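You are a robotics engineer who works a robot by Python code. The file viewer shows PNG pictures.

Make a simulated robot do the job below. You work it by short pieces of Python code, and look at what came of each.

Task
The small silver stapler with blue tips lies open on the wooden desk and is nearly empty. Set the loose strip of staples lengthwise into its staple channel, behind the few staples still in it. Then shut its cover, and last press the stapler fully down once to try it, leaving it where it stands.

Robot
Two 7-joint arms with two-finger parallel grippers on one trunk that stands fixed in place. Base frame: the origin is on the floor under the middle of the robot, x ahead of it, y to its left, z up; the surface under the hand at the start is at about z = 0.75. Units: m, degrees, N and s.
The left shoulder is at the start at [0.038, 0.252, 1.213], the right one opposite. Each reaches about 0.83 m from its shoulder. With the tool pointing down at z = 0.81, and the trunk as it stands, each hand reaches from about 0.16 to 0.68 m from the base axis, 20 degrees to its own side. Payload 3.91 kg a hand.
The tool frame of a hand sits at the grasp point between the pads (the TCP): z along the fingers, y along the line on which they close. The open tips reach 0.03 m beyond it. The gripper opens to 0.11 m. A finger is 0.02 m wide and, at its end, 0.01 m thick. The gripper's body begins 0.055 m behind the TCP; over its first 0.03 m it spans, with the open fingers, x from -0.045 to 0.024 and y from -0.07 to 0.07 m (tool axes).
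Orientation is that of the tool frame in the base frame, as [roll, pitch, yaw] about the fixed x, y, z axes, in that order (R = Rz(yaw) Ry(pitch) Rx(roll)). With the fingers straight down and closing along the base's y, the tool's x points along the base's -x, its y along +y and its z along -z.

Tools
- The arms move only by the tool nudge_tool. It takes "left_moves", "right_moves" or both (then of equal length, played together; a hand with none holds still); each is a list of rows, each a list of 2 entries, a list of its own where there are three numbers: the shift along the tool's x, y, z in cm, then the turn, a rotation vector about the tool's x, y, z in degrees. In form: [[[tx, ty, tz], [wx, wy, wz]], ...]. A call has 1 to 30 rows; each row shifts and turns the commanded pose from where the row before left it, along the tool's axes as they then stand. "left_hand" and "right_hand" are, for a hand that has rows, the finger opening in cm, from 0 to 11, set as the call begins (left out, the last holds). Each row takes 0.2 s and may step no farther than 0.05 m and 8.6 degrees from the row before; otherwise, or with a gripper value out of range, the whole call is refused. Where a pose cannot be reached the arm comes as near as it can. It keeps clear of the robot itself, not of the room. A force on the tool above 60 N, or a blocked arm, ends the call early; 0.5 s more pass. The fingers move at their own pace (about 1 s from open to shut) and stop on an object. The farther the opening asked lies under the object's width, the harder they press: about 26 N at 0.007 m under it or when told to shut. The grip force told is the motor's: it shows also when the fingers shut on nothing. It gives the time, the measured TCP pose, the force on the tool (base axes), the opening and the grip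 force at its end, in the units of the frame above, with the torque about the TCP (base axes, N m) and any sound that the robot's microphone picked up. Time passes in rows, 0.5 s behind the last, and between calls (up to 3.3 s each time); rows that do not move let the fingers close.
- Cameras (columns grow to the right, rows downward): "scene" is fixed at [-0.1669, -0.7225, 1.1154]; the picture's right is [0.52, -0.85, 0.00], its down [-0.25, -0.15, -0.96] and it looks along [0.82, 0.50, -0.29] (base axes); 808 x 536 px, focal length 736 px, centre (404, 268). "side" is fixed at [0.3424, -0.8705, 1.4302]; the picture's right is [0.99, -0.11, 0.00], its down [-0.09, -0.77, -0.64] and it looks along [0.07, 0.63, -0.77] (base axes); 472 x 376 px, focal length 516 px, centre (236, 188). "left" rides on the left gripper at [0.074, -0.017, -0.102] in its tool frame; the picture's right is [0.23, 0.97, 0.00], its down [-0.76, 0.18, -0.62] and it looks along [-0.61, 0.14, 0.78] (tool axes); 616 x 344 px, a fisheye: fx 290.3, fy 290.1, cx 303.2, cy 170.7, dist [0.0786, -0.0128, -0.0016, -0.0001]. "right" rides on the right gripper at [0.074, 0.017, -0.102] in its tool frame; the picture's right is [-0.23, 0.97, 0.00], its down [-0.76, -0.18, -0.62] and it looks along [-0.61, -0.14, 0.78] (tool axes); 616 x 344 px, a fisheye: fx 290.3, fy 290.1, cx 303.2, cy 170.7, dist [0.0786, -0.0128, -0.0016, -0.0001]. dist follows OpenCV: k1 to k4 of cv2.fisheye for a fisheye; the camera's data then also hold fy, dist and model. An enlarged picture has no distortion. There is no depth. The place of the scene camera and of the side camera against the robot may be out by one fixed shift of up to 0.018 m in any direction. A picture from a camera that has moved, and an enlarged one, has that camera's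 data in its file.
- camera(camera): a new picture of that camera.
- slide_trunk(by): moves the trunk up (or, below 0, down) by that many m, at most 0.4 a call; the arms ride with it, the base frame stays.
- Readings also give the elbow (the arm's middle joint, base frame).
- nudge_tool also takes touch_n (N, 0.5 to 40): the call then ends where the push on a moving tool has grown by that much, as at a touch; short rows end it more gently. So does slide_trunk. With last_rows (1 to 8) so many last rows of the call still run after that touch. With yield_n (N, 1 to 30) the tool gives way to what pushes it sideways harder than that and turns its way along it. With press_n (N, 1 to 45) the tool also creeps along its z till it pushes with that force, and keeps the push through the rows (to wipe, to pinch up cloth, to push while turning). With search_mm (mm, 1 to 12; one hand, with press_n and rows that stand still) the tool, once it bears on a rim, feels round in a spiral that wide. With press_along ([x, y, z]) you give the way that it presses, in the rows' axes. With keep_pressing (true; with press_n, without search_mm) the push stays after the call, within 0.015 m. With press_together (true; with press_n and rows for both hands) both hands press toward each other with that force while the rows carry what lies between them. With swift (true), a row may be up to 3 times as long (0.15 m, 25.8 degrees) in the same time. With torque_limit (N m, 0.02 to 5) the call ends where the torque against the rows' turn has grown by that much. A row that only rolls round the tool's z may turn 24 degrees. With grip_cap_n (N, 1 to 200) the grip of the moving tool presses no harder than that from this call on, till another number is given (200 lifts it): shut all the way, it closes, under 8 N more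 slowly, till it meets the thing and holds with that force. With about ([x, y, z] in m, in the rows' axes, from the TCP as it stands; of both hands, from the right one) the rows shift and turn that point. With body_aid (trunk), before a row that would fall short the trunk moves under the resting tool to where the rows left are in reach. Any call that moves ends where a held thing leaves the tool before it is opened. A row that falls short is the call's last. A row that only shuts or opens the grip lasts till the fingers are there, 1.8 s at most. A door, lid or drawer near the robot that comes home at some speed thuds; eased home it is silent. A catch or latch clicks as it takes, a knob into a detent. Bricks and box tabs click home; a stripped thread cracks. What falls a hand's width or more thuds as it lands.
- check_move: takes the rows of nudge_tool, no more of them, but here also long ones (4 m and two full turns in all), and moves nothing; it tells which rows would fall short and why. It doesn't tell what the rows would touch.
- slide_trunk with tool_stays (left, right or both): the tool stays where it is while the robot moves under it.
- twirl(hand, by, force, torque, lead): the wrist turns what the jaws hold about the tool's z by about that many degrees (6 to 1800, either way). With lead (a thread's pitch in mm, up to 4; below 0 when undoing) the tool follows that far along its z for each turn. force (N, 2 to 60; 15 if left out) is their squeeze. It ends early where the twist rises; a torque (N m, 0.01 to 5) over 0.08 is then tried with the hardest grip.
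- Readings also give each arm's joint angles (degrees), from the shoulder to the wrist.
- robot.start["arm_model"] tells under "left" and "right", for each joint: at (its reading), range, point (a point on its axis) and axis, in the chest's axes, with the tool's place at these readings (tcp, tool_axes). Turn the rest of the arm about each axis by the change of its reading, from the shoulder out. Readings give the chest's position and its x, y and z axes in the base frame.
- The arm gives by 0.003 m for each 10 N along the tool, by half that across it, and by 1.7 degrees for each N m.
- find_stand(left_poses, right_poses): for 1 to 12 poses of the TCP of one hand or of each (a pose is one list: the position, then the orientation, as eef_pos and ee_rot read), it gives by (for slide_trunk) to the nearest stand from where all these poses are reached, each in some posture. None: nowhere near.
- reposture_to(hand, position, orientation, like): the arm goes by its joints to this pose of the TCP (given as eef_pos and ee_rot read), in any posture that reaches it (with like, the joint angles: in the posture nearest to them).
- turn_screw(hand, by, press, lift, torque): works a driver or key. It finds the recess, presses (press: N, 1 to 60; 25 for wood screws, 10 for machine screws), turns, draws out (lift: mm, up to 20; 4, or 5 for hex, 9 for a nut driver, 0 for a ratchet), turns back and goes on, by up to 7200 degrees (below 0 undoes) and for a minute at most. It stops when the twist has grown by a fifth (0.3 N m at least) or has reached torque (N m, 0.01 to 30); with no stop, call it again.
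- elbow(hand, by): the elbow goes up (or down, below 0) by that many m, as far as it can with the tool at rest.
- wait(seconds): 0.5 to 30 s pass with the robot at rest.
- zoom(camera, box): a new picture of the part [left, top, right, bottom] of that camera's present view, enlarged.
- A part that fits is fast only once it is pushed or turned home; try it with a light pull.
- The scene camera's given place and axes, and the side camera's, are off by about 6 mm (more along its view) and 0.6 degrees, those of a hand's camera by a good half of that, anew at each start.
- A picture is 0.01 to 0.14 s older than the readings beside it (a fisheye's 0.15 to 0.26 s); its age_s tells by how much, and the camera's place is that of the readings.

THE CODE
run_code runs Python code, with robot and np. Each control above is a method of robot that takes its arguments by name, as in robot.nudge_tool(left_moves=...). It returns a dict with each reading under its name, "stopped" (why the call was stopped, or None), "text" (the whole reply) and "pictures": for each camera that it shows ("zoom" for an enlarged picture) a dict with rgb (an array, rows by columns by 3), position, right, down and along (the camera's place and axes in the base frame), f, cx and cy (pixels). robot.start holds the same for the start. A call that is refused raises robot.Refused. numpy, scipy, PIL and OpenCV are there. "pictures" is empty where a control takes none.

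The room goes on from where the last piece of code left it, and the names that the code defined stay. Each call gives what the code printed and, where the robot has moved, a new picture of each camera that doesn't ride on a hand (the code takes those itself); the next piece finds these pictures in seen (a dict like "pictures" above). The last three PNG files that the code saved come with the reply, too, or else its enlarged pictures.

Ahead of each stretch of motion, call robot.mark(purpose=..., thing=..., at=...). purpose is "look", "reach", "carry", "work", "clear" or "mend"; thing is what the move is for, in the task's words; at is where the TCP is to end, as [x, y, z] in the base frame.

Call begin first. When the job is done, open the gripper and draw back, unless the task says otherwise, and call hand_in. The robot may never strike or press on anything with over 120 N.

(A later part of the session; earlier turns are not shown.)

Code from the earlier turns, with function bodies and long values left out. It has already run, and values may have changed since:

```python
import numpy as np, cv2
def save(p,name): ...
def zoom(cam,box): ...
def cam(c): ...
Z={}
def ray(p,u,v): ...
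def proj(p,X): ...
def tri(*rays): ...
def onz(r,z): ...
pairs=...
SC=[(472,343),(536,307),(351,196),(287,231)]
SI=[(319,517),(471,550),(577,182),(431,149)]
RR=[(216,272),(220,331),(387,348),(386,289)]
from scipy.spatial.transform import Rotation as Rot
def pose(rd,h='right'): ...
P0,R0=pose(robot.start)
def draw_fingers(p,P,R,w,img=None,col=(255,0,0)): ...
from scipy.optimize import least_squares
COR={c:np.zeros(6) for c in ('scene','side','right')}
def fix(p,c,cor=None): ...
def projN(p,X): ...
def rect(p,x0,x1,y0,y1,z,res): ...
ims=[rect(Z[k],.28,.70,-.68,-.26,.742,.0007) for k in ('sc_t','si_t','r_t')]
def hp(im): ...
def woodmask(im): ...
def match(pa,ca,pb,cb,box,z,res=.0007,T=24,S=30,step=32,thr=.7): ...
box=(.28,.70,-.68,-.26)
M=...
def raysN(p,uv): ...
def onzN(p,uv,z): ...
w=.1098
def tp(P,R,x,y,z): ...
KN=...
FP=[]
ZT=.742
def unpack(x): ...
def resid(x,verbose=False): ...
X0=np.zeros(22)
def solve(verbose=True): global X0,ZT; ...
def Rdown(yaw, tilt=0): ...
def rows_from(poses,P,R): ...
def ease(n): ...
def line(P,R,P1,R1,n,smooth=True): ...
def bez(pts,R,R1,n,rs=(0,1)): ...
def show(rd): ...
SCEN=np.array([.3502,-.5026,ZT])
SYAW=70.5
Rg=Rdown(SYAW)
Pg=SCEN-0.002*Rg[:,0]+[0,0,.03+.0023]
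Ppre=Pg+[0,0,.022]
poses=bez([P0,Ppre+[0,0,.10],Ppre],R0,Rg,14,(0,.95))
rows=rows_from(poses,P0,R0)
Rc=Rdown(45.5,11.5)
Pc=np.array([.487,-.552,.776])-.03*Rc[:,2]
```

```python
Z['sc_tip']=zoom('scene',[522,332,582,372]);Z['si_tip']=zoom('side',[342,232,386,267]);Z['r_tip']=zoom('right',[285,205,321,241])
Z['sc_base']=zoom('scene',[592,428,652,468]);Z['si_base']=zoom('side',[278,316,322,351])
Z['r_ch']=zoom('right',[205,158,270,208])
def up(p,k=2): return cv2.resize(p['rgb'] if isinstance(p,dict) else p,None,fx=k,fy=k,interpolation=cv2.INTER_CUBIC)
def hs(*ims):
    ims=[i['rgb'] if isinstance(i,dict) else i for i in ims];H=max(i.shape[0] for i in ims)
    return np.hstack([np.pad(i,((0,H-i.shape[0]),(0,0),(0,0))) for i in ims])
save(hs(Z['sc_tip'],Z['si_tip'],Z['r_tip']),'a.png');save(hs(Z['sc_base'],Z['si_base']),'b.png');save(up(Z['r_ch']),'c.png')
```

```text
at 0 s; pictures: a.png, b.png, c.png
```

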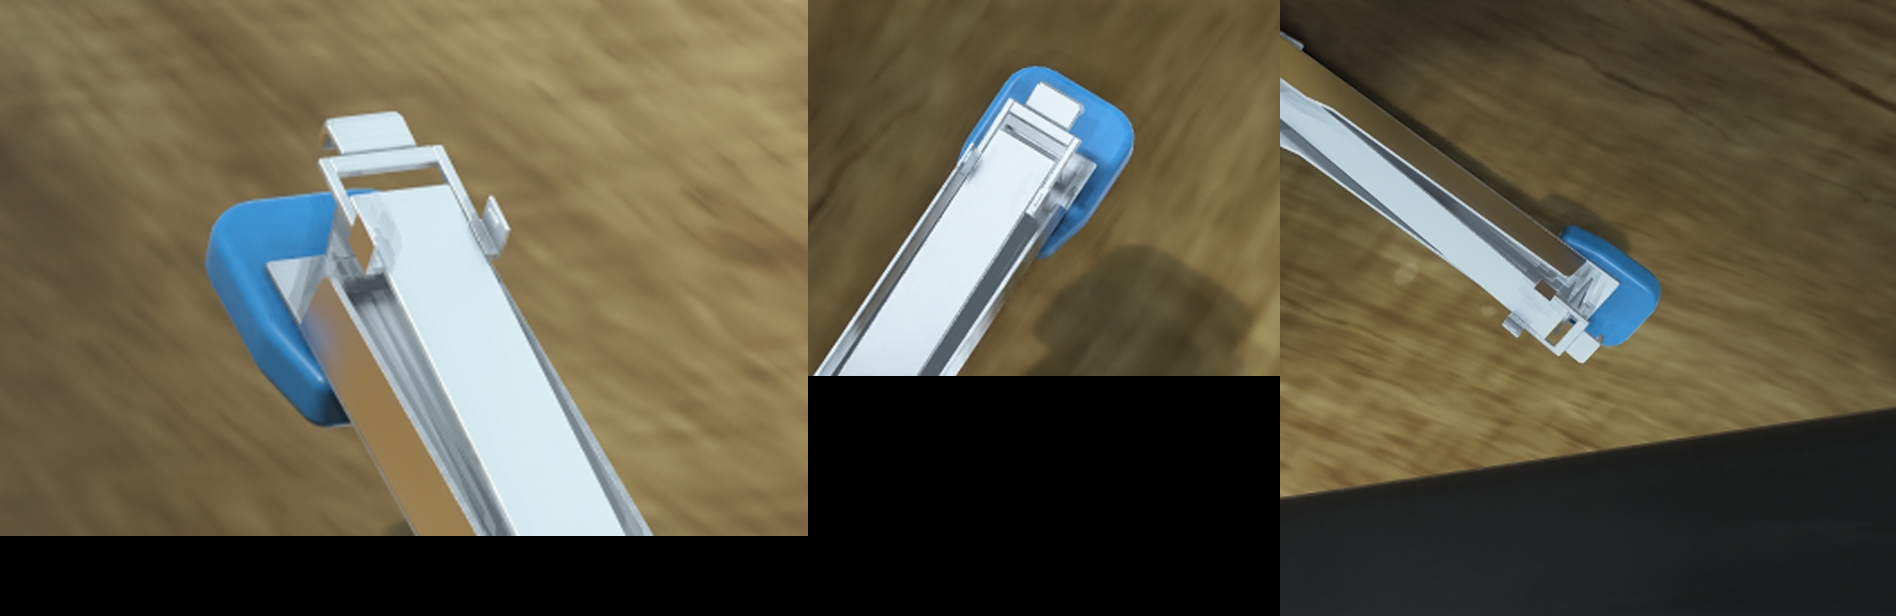

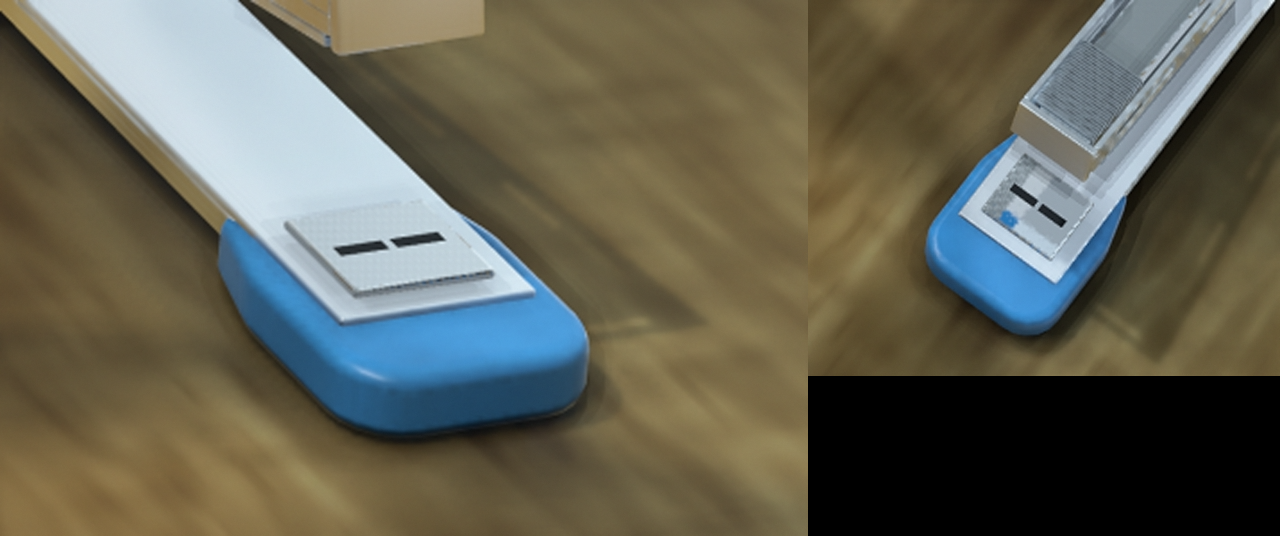

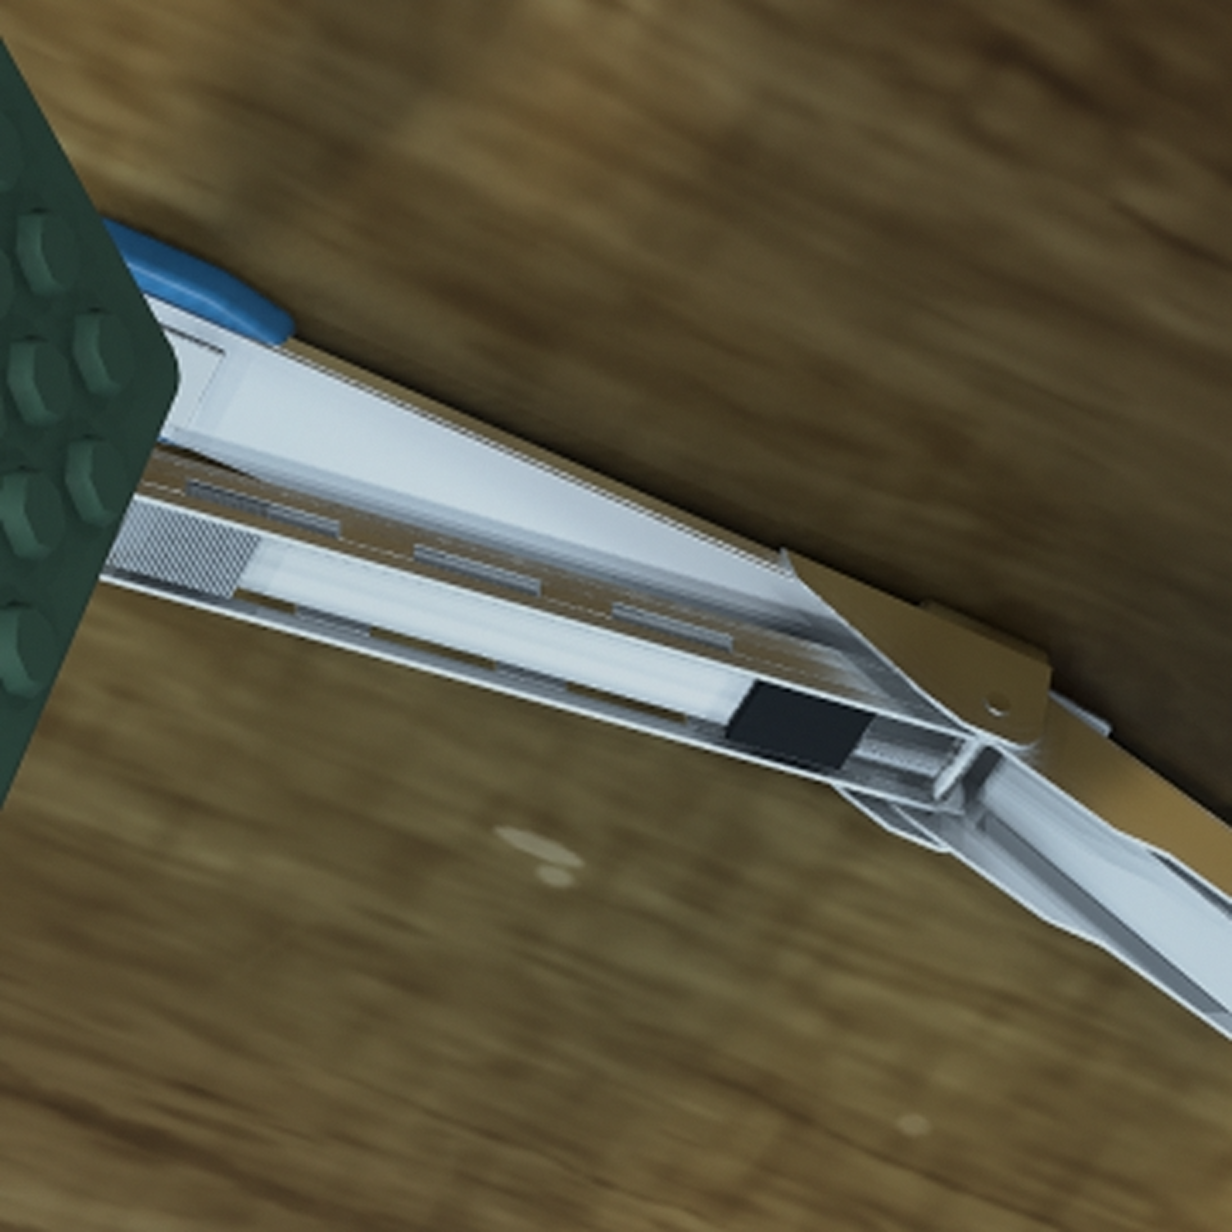

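```python
robot.mark(purpose='reach',thing='loose strip of staples',at=[float(v) for v in Pg])
rd=robot.nudge_tool(right_moves=rows,right_hand=2.2)
show(rd);CMD=(Ppre,Rg);print(Ppre)
rd1=rd
pr=cam('right');save(up(pr),'a.png');print({a:b for a,b in pr.items() if a!='rgb'})
```

```text
{'time': 3.3, 'stopped': None, 'right_eef_pos': [0.3497, -0.5003, 0.8087], 'right_ee_rot': [179.6, -0.1, -109.7], 'right_contact_force': [-0.4, 0.1, -0.2], 'right_moment': [0.02, -0.01, 0.02], 'right_grip_width': 0.0227, 'right_grip_force': 0.0, 'right_joint angles': [17.0, 71.5, -20.3, 101.4, 66.9, -74.3, -52.4]}
right joints allow a turn about the tool's z of: [330.0, -120.0]
[ 0.3509 -0.5007  0.8084]
{'position': array([ 0.311 , -0.5635,  0.9093]), 'right': array([-0.8405,  0.5418,  0.0044]), 'down': array([0.4268, 0.657 , 0.6214]), 'along': array([ 0.3338,  0.5242, -0.7835]), 'f': 290.3, 'cx': 303.2, 'cy': 170.7, 'fy': 290.1, 'dist': array([ 0.0786, -0.0128, -0.0016, -0.0001]), 'model': 'fisheye', 'age_s': 0.174}
at 3 s; pictures: scene, side, a.png
```

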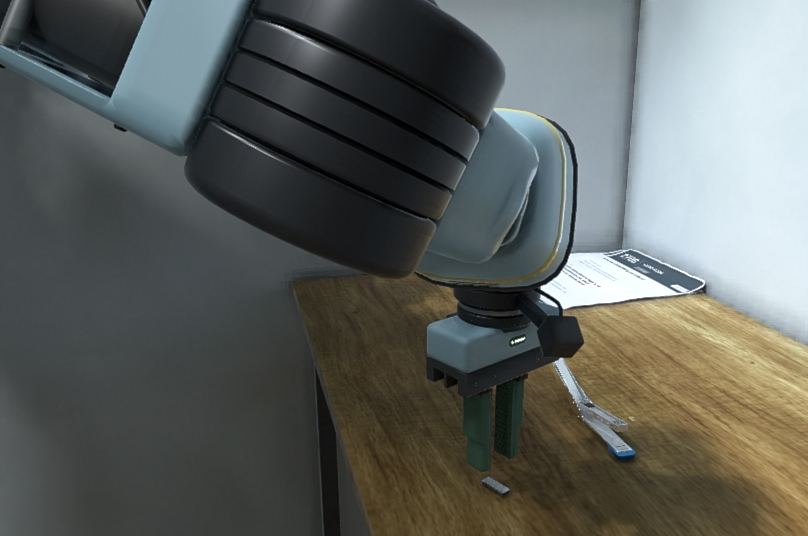

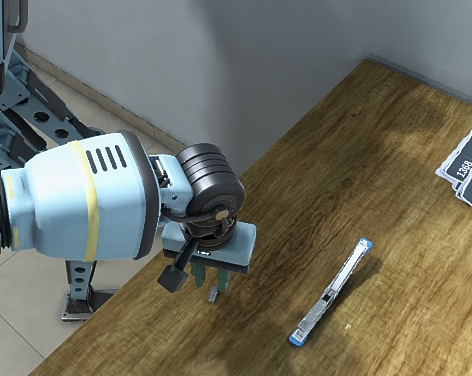

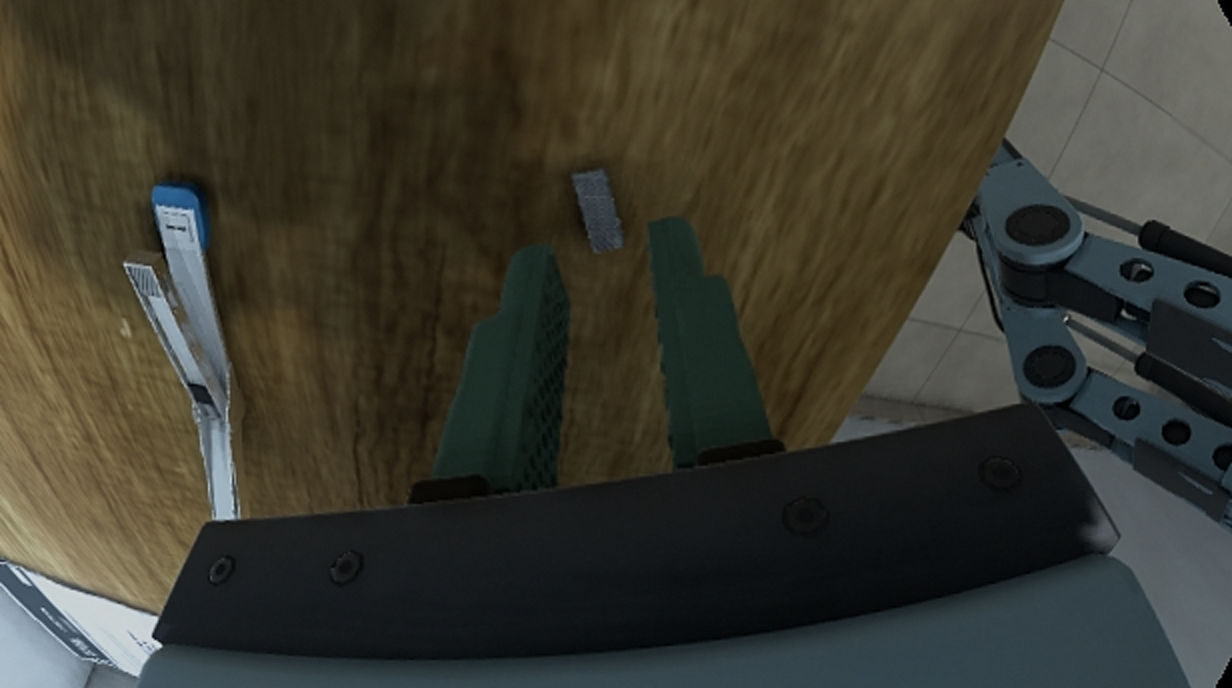

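```python
def axes(p): 
    A=np.column_stack([p['right'],p['down'],p['along']]);U,_,Vt=np.linalg.svd(A);return U@Vt
p0=robot.start['pictures']['right']
print(R0.T@axes(p0),R0.T@(p0['position']-P0))
P1,R1=pose(rd1)
print(R1.T@axes(pr),R1.T@(pr['position']-P1))
print(seen.keys(), rd1['pictures'].keys())
for k,v in rd1['pictures'].items(): print(k,{a:b for a,b in v.items() if a!='rgb'})
Z['r1_t']=zoom('right',[130,0,480,220]);Z['r1_f']=zoom('right',[250,70,360,180]);Z['r1_st']=zoom('right',[40,85,140,225])
Z['sc1_f']=zoom('scene',[450,440,540,500]);Z['si1_f']=zoom('side',[180,260,240,308])
save(hs(draw_fingers(fix(Z['r1_f'],'right'),P1,R1,.0227),Z['r1_st']),'a.png')
save(hs(draw_fingers(fix(Z['sc1_f'],'scene'),P1,R1,.0227),draw_fingers(fix(Z['si1_f'],'side'),P1,R1,.0227)),'b.png')
```

```text
[[-0.2262 -0.7635 -0.6049]
 [ 0.9741 -0.1766 -0.1415]
 [ 0.0012 -0.6212  0.7837]] [ 0.0733  0.0181 -0.1014]
[[-0.2268 -0.7614 -0.6074]
 [ 0.9739 -0.176  -0.143 ]
 [ 0.002  -0.624   0.7814]] [ 0.0727  0.0158 -0.1004]
dict_keys(['scene', 'side']) dict_keys([])
at 3 s; pictures: a.png, b.png
```

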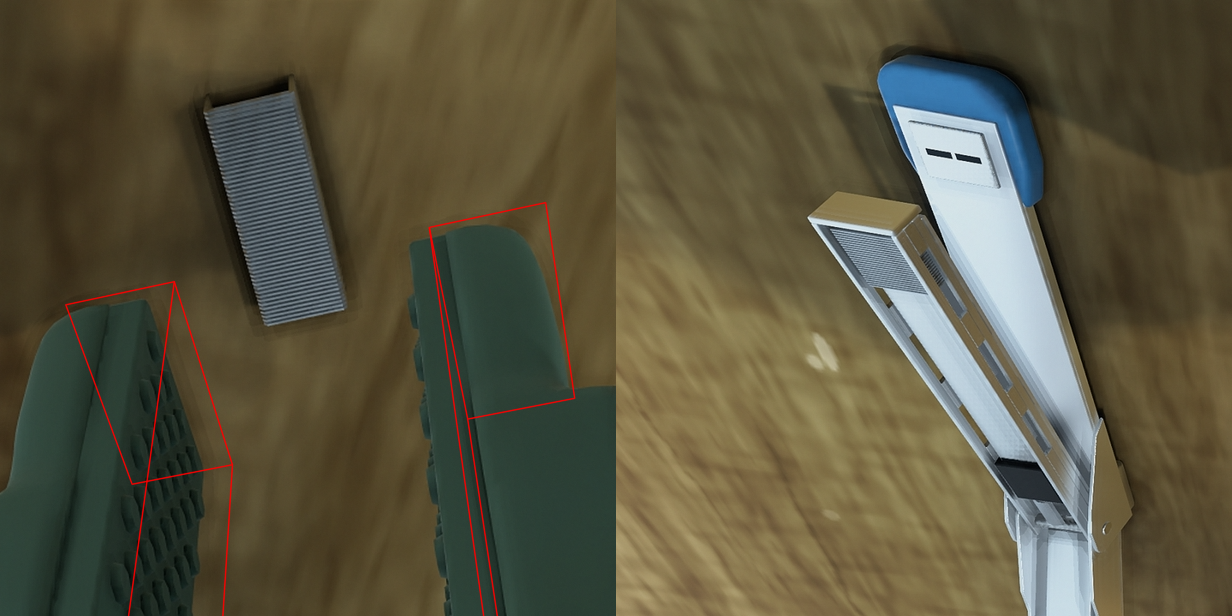

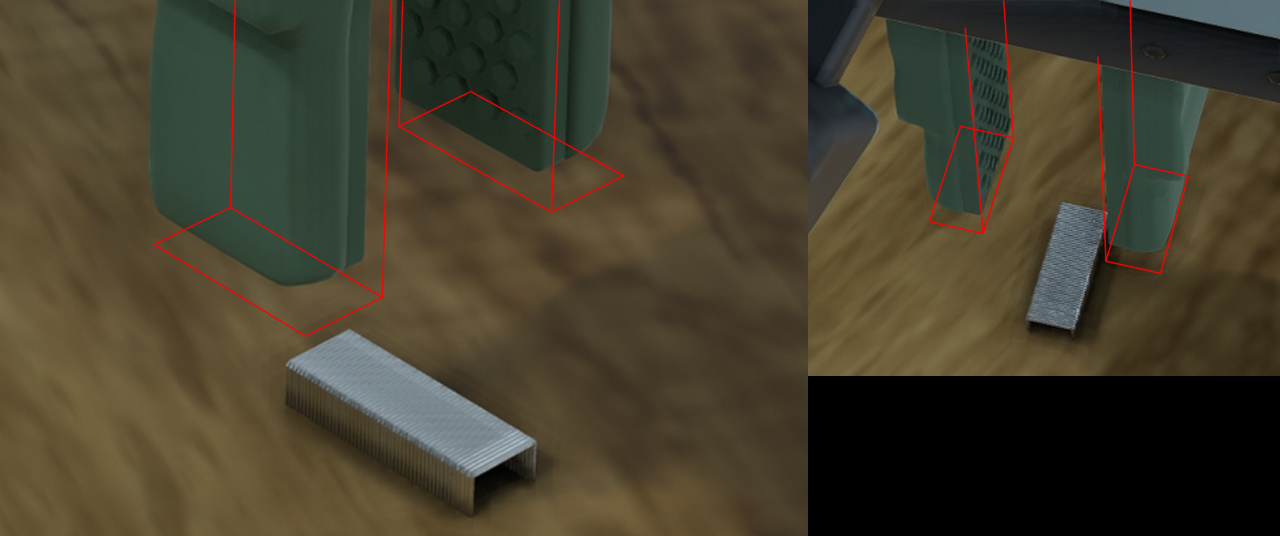

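```python
c=robot.camera(camera='right');print(c['text']);print(c.keys());print({a:b for a,b in c['pictures']['right'].items() if a!='rgb'})
c=robot.check_move(right_moves=[[[0,0,0],[0,0,0]]]);print(c.keys(),c['text'])
print(rd1['text'])
print([m for m in dir(robot) if not m.startswith('_')])
```

```text
taken
dict_keys(['stopped', 'text', 'taken', 'pictures'])
{'position': array([ 0.311 , -0.5635,  0.9093]), 'right': array([-0.8405,  0.5418,  0.0044]), 'down': array([0.4268, 0.657 , 0.6214]), 'along': array([ 0.3338,  0.5242, -0.7835]), 'f': 290.3, 'cx': 303.2, 'cy': 170.7, 'fy': 290.1, 'dist': array([ 0.0786, -0.0128, -0.0016, -0.0001]), 'model': 'fisheye', 'age_s': 0.174}
dict_keys(['stopped', 'text', 'every row is in reach', 'pictures']) every row is in reach
time: 3.3
left_eef_pos: [0.4307, -0.0363, 1.0676]
left_ee_rot: [-180.0, 0.0, -179.8]
left_contact_force: [-0.6, -0.7, 0.2]
left_moment: [-0.03, -0.03, 0.05]
left_grip_width: 0.1103
left_grip_force: 0.1
left_joint angles: [111.7, 7.6, -86.4, 91.9, 93.9, -93.9, 84.7]
left_elbow: [0.3729, 0.265, 1.2304]
right_eef_pos: [0.3497, -0.5003, 0.8087]
right_ee_rot: [179.6, -0.1, -109.7]
right_contact_force: [-0.4, 0.1, -0.2]
right_moment: [0.02, -0.01, 0.02]
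right_grip_width: 0.0227
right_grip_force: 0.0
right_joint angles: [17.0, 71.5, -20.3, 101.4, 66.9, -74.3, -52.4]
right_elbow: [0.0636, -0.5636, 1.0984]
right joints allow a turn about the tool's z of: [330.0, -120.0]
trunk travel left (down, up): [-0.468, 0.046]
chest position: [0.0202, -0.0004, 1.2162]
chest axes: [[0.9513, 0.0, -0.3083], [0.0, 1.0, 0.0], [0.3083, 0.0, 0.9513]]
['Refused', 'start']
at 3 s; pictures: scene, side
```

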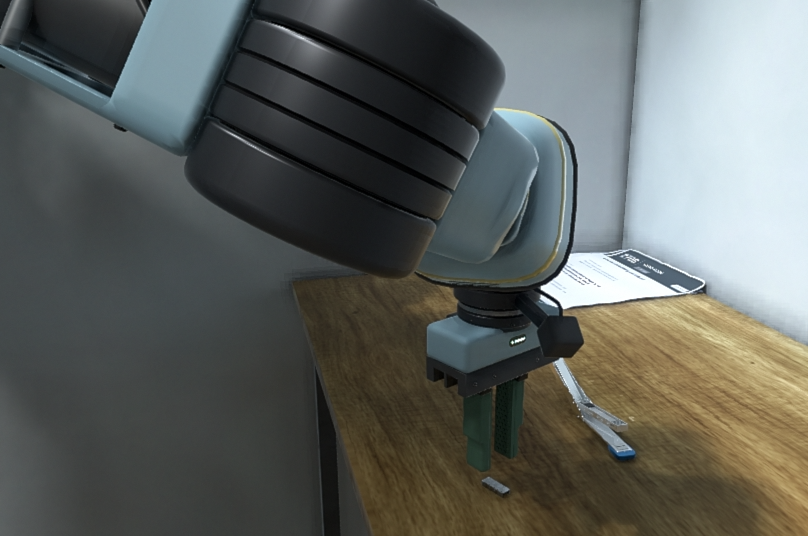

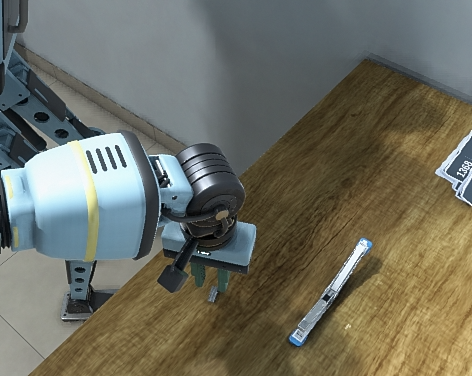

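```python
def grid(im,k=2,step=50):
    im=im['rgb'] if isinstance(im,dict) else im
    g=np.clip(255*(im/255.)**.65,0,255).astype(np.uint8)
    return up(g,k)
Z['sc1_f2']=zoom('scene',[460,440,524,482]);Z['si1_f2']=zoom('side',[190,272,234,306]);Z['r1_f2']=zoom('right',[262,76,342,168])
save(grid(Z['sc1_f2']),'a.png');save(grid(Z['si1_f2']),'b.png');save(grid(Z['r1_f2']),'c.png')
```

```text
at 3 s; pictures: a.png, b.png, c.png
```

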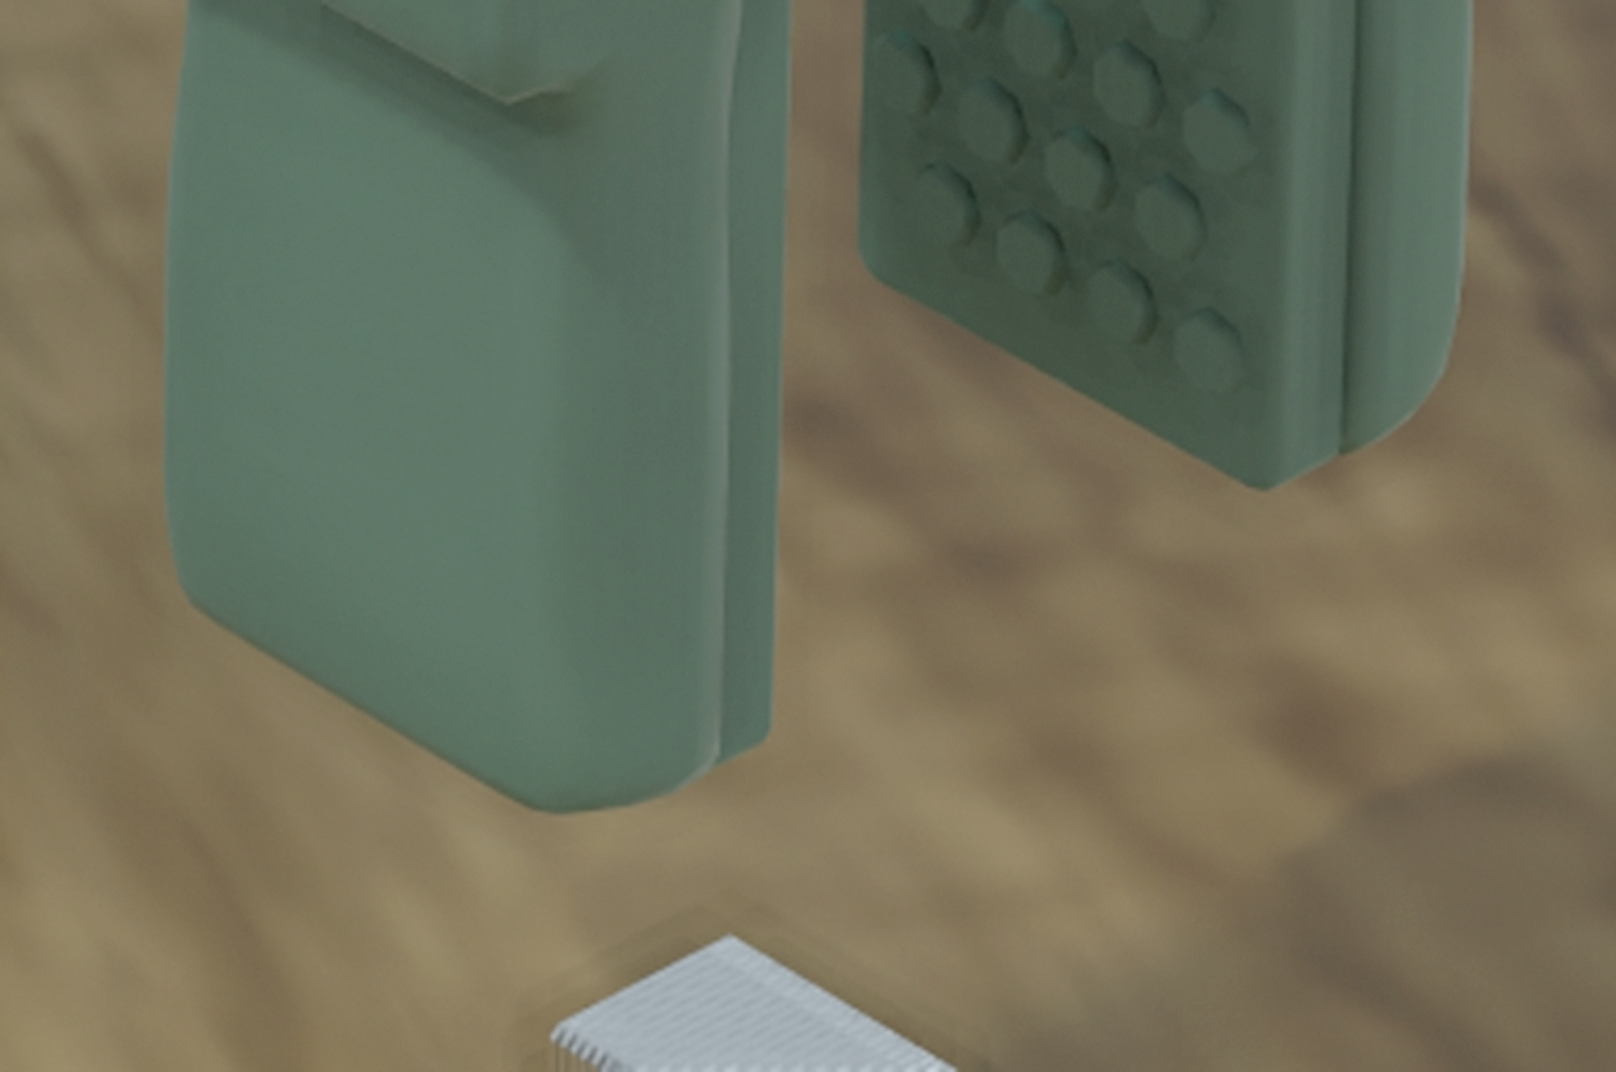

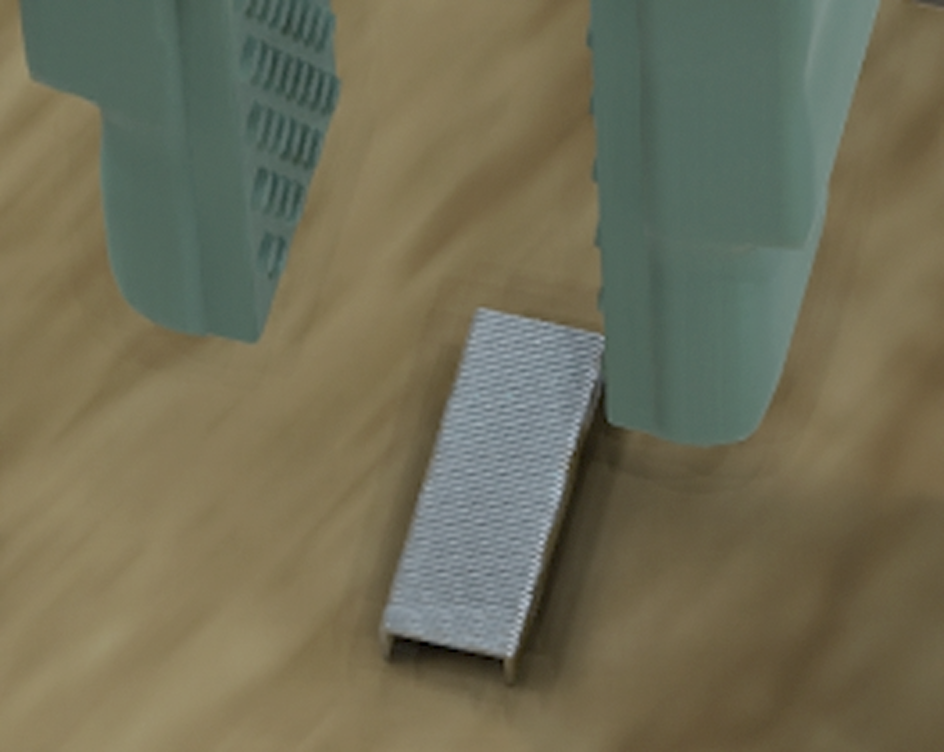

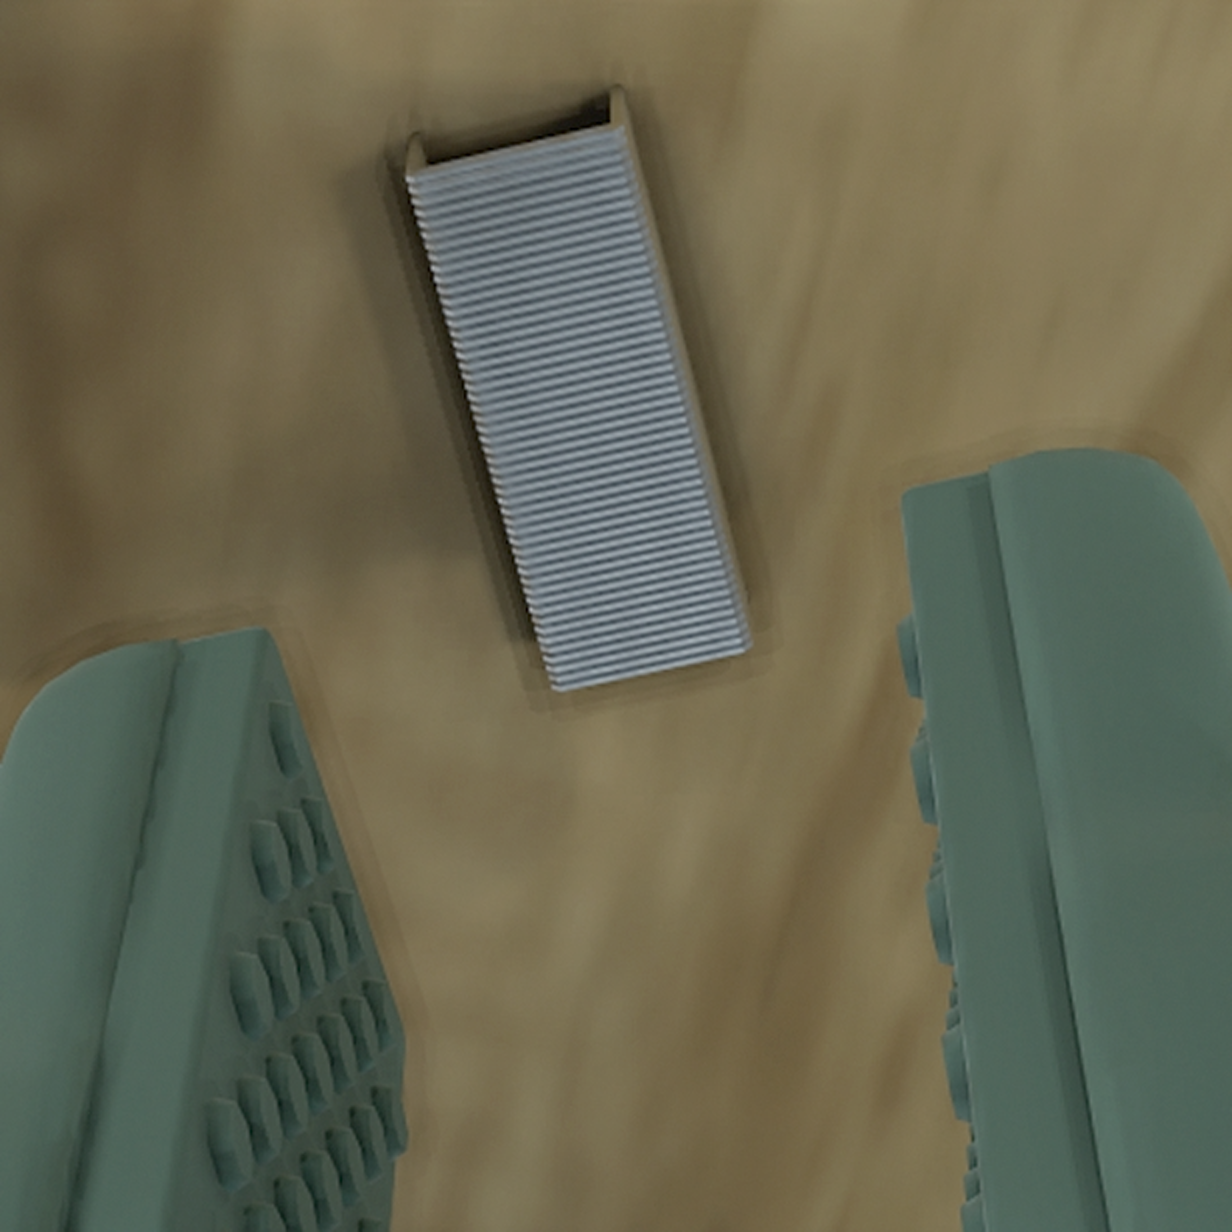

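```python
for k in ('r1_t','r1_st','r1_f2'): print(Z[k]['along'],Z[k]['f'])
MA=Rot.from_matrix(np.stack([R0.T@axes(p0),R1.T@axes(pr)])).mean().as_matrix();MP=np.array([.0735,.017,-.1015])
STOPS=[dict(P=P0,R=R0,w=.1098,cam=p0),dict(P=P1,R=R1,w=.0227,cam=pr)]
class B: pass
def unpack(x):
    s=B();s.C={'scene':x[0:6],'side':x[6:12]};s.m=x[12:18];s.zt=x[18];s.sh=x[19:22];s.hx=.01+x[22];s.dy=x[23]
    s.T=[];s.d=[]
    for k,st in enumerate(STOPS):
        d=x[24+7*k:31+7*k];s.d.append(d)
        s.T.append((st['P']+d[:3],Rot.from_rotvec(d[3:6]).as_matrix()@st['R'],st['w']+d[6]))
    s.MA=MA@Rot.from_rotvec(s.m[3:]).as_matrix();s.MP=MP+s.m[:3];s.cache={}
    return s
def fix(p,c,s=None):
    s=S if s is None else s
    if c not in s.cache:
        if isinstance(c,str):
            q=robot.start['pictures'][c];A=axes(q)
            s.cache[c]=(q['position']+A@s.C[c][:3],A@Rot.from_rotvec(s.C[c][3:]).as_matrix())
        else:
            P,R,_=s.T[c];s.cache[c]=(P+R@s.MP,R@s.MA)
    q=dict(p);q['position'],A=s.cache[c];q['right'],q['down'],q['along']=A.T
    return q
def corner(s,k,sx,sy):
    P,R,w=s.T[k];return P+R@np.array([sx*s.hx,sy*(w/2+s.dy),.03])
# (picture, cam, uv, stop, sx, sy, sigma)
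KN=[(Z['sc_f'],'scene',(150,416),0,1,1,.0004),(Z['sc_f'],'scene',(203,398),0,-1,1,.0004),(Z['sc_f'],'scene',(588,485),0,1,-1,.0004),
(Z['r_f1'],0,(328,144),0,1,-1,.0002),(Z['r_f1'],0,(457,380),0,-1,-1,.0003),(Z['r_f2'],0,(140,199),0,1,1,.0002),(Z['r_f2'],0,(137,492),0,-1,1,.0004),
(Z['sc1_f2'],'scene',(770/2,742/2),1,1,1,.0002),(Z['sc1_f2'],'scene',(1266/2,496/2),1,1,-1,.0002),(Z['sc1_f2'],'scene',(860/2,272/2),1,-1,-1,.0002),
(Z['si1_f2'],'side',(259/2,344/2),1,1,1,.0002),(Z['si1_f2'],'side',(341/2,88/2),1,-1,1,.0003),(Z['si1_f2'],'side',(608/2,425/2),1,1,-1,.0002),
(Z['r1_f2'],1,(267/2,626/2),1,1,-1,.00015),(Z['r1_f2'],1,(901/2,490/2),1,1,1,.00015),(Z['r1_f2'],1,(408/2,1040/2),1,-1,-1,.0003)]
FP=[]
R1S=[(626,124),(406,174),(554,692),(744,650)]
for p,q,w_,v in zip(SC,SI,RR,R1S): FP.append([(Z['sc_strip'],'scene',p),(Z['si_strip'],'side',(q[0]/2,q[1]/2)),(Z['r_strip'],0,w_),(Z['r1_f2'],1,(v[0]/2,v[1]/2))])
for k,(p,q) in pairs.items(): FP.append([(Z['sc_ch'],'scene',p),(Z['si_ch'],'side',(q[0]/2,q[1]/2))])
FP[4].append((Z['r1_st'],1,(895-616,233)));FP[5].append((Z['r1_st'],1,(808-616,218)))
M=[(pa,0 if ca=='right' else ca,pb,0 if cb=='right' else cb,m) for pa,ca,pb,cb,m in M]
def resid(x,verbose=False):
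    s=unpack(x);out=[]
    for pa,ca,pb,cb,m in M:
        if len(m)==0: continue
        e=(onzN(fix(pa,ca,s),m[:,:2],s.zt)-onzN(fix(pb,cb,s),m[:,2:],s.zt))[:,:2]
        if verbose: print(ca,cb,len(m),'rms mm',round(1000*np.sqrt(np.median(e**2)),3))
        out.append(e.ravel()/.0002)
    kn=[]
    for p,c,uv,k,sx,sy,sg in KN:
        o,d=ray(fix(p,c,s),*uv);e=np.cross(corner(s,k,sx,sy)-o,d);kn.append(round(float(1000*np.linalg.norm(e)),2))
        out.append(e/sg)
    if verbose: print('kn',kn)
    for obs in FP:
        rs=[ray(fix(p,c,s),*uv) for p,c,uv in obs];X,er=tri(*rs)
        if verbose>1: print('fp',X,[float(e) for e in er])
        for o,d in rs: out.append(np.cross(X-o,d)/.0002)
    for c in ('scene','side'):
        out.append((axes(robot.start['pictures'][c])@s.C[c][:3]-s.sh)/.005);out.append(s.C[c][3:]/np.radians(.5))
    out+= [s.sh/.008,s.m[:3]/.003,s.m[3:]/np.radians(.3),[(s.hx-.01)/.0007,(s.dy-.0003)/.0005]]
    for d in s.d: out+=[d[:3]/.0008,d[3:6]/np.radians(.15),[d[6]/.0005]]
    return np.concatenate(out)
def solve(verbose=1):
    global X0,ZT,S
    X0=np.r_[X0,np.zeros(24+7*len(STOPS)-len(X0))]
    r=least_squares(resid,X0,x_scale=.001,max_nfev=8);r=least_squares(resid,r.x,x_scale=.001,loss='soft_l1',f_scale=1.5,max_nfev=15)
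    X0=r.x;S=unpack(X0);ZT=S.zt
    print('zt',round(ZT,4),'hx',round(S.hx,5),'dy',round(S.dy,5),'mount',S.m[:3]*1000,np.degrees(S.m[3:]))
    for d,T in zip(S.d,S.T): print('stop',T[0],Rot.from_matrix(T[1]).as_euler('xyz',degrees=True).round(2),round(T[2],4),'d',(d[:3]*1000).round(2),np.degrees(d[3:6]).round(2))
    if verbose: resid(X0,verbose)
X0=np.r_[X0[:12],np.zeros(6),X0[18:22],0,0]
solve(0)
bx=(.24,.52,-.62,-.38)
M+=[match(Z['r1_t'],1,Z['si_t'],'side',bx,ZT,res=.0005,S=12,step=28),match(Z['r1_t'],1,Z['sc_t'],'scene',bx,ZT,res=.0005,S=12,step=28)]
solve(2)
```

```text
[ 0.3338  0.5242 -0.7835] 413.2
[ 0.3338  0.5242 -0.7835] 965.5
[ 0.3338  0.5242 -0.7835] 1878.4
zt 0.7515 hx 0.00968 dy 0.00058 mount [-0.9157  0.0488  6.7362] [ 0.225  -0.1226  0.0646]
stop [ 0.3181 -0.4015  0.9945] [179.96  -0.05 179.93] 0.1099 d [-0.36 -0.25 -0.65] [ 0.04  0.15 -0.07]
stop [ 0.35   -0.5001  0.8093] [ 179.69   -0.03 -109.69] 0.0227 d [0.32 0.24 0.62] [ 0.03 -0.11  0.01]
zt 0.7518 hx 0.00961 dy 0.0005 mount [-1.4009  0.1305  6.9029] [ 0.2579 -0.1355  0.0932]
stop [ 0.3181 -0.4019  0.994 ] [179.96  -0.02 179.95] 0.1098 d [-0.39 -0.62 -1.05] [ 0.04  0.12 -0.05]
stop [ 0.35   -0.4997  0.8097] [ 179.61   -0.05 -109.72] 0.0228 d [0.34 0.6  1.02] [ 0.04 -0.02 -0.02]
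side scene 123 rms mm 0.053
side 0 137 rms mm 0.088
0 scene 128 rms mm 0.08
1 side 84 rms mm 0.037
1 scene 74 rms mm 0.044
kn [0.3, 0.04, 0.23, 0.24, 0.43, 0.29, 0.45, 0.39, 0.36, 0.6, 0.54, 0.26, 0.72, 0.33, 0.33, 0.4]
fp [ 0.3416 -0.5138  0.7558] [0.19, 0.36, 0.05, 0.52]
fp [ 0.3502 -0.5168  0.7557] [0.04, 0.35, 0.19, 0.33]
fp [ 0.3584 -0.4936  0.7557] [0.1, 0.37, 0.12, 0.41]
fp [ 0.35   -0.4906  0.7555] [0.17, 0.25, 0.23, 0.31]
fp [ 0.4591 -0.5753  0.78  ] [0.29, 0.35, 0.38]
fp [ 0.4666 -0.5832  0.7802] [0.19, 0.07, 0.15]
fp [ 0.458  -0.5764  0.7741] [0.22, 0.22]
fp [ 0.466  -0.584   0.7742] [0.14, 0.14]
fp [ 0.5083 -0.5399  0.7685] [0.08, 0.08]
fp [ 0.5161 -0.532   0.7663] [0.22, 0.22]
fp [ 0.4753 -0.5736  0.7772] [0.12, 0.12]
fp [ 0.4688 -0.5673  0.7776] [0.15, 0.15]
at 3 s; pictures: none, as the robot has not moved
```

```python
M=[(pa,ca,pb,cb,m+.5) for pa,ca,pb,cb,m in M]
def rect(p,x0,x1,y0,y1,z,res):
    xs=np.arange(x0,x1,res);ys=np.arange(y1,y0,-res)
    X,Y=np.meshgrid(xs,ys);W=np.stack([X,Y,np.full_like(X,z)],-1)
    uv=(projN(p,W)-.5).astype(np.float32)
    return cv2.remap(p['rgb'],uv[...,0],uv[...,1],cv2.INTER_CUBIC)
solve(2)
```

```text
zt 0.7513 hx 0.00964 dy 0.00049 mount [-1.4726 -0.0301  7.0465] [ 0.3177 -0.1551  0.0771]
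stop [ 0.318  -0.4018  0.9942] [179.95   0.01 179.96] 0.1097 d [-0.47 -0.5  -0.9 ] [ 0.05  0.09 -0.04]
stop [ 0.3501 -0.4998  0.8096] [ 179.66   -0.09 -109.74] 0.0229 d [0.42 0.49 0.87] [-0.01 -0.06 -0.04]
side scene 123 rms mm 0.057
side 0 137 rms mm 0.091
0 scene 128 rms mm 0.079
1 side 84 rms mm 0.032
1 scene 74 rms mm 0.032
kn [0.21, 0.16, 0.17, 0.13, 0.25, 0.17, 0.24, 0.16, 0.16, 0.4, 0.25, 0.23, 0.46, 0.24, 0.14, 0.16]
fp [ 0.3416 -0.5138  0.7557] [0.08, 0.23, 0.18, 0.1]
fp [ 0.3501 -0.5169  0.7557] [0.11, 0.27, 0.3, 0.09]
fp [ 0.3583 -0.4936  0.7557] [0.08, 0.13, 0.26, 0.12]
fp [ 0.35   -0.4906  0.7554] [0.07, 0.11, 0.38, 0.26]
fp [ 0.4591 -0.5754  0.7801] [0.21, 0.16, 0.2]
fp [ 0.4666 -0.5832  0.7803] [0.13, 0.2, 0.08]
fp [ 0.4582 -0.5763  0.7741] [0.16, 0.16]
fp [ 0.4661 -0.5839  0.7741] [0.2, 0.2]
fp [ 0.5085 -0.5397  0.7685] [0.14, 0.14]
fp [ 0.5163 -0.5318  0.7663] [0.16, 0.16]
fp [ 0.4754 -0.5735  0.7772] [0.18, 0.18]
fp [ 0.4689 -0.5671  0.7775] [0.22, 0.22]
at 3 s; pictures: none, as the robot has not moved
```

```python
def fpt(obs): return tri(*[ray(fix(p,c),*uv) for p,c,uv in obs])
SP=np.array([fpt(FP[i])[0] for i in range(4)]);sc=SP.mean(0);dv=SP[2]+SP[3]-SP[0]-SP[1];SYAW=np.degrees(np.arctan2(dv[1],dv[0]));print(sc,SYAW,sc[2]-ZT)
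Pa,Ra,_=S.T[-1]
Rg=Rdown(SYAW);tipg=np.array([sc[0],sc[1],ZT+.0022])-.002*Rg[:,0]
Pg=tipg-.03*Rg[:,2];print(Pg,Pg-Pa)
rows=rows_from(line(Pa,Ra,Pg,Rg,5),Pa,Ra)
robot.mark(purpose='reach',thing='loose strip of staples',at=[float(v) for v in Pg])
rd=robot.nudge_tool(right_moves=rows,right_hand=1.5);show(rd)
def newstop(rd):
    P,R=pose(rd);p=cam('right');STOPS.append(dict(P=P,R=R,w=rd['right_grip_width'],cam=p));return len(STOPS)-1
k=newstop(rd)
Z['r2_t']=zoom('right',[150,0,460,200]);Z['r2_f']=zoom('right',[262,84,342,164])
Z['sc2_f']=zoom('scene',[464,460,528,502]);Z['si2_f']=zoom('side',[192,276,236,310])
save(grid(Z['sc2_f']),'a.png');save(grid(Z['si2_f']),'b.png');save(grid(Z['r2_f']),'c.png')
```

```text
[ 0.35   -0.5037  0.7556] 70.32109784512166 0.004348242714616868
[ 0.3507 -0.5018  0.7835] [ 0.0005 -0.002  -0.0261]
{'time': 4.6, 'stopped': None, 'right_eef_pos': [0.351, -0.5026, 0.7822], 'right_ee_rot': [-179.7, 0.1, -109.7], 'right_contact_force': [-0.6, 0.6, -0.6], 'right_moment': [0.01, 0.01, 0.05], 'right_grip_width': 0.0144, 'right_grip_force': 0.0, 'right_joint angles': [17.2, 68.7, -21.9, 98.5, 64.1, -72.1, -53.7]}
right joints allow a turn about the tool's z of: [340.0, -120.0]
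at 5 s; pictures: scene, side, a.png, b.png, c.png
```

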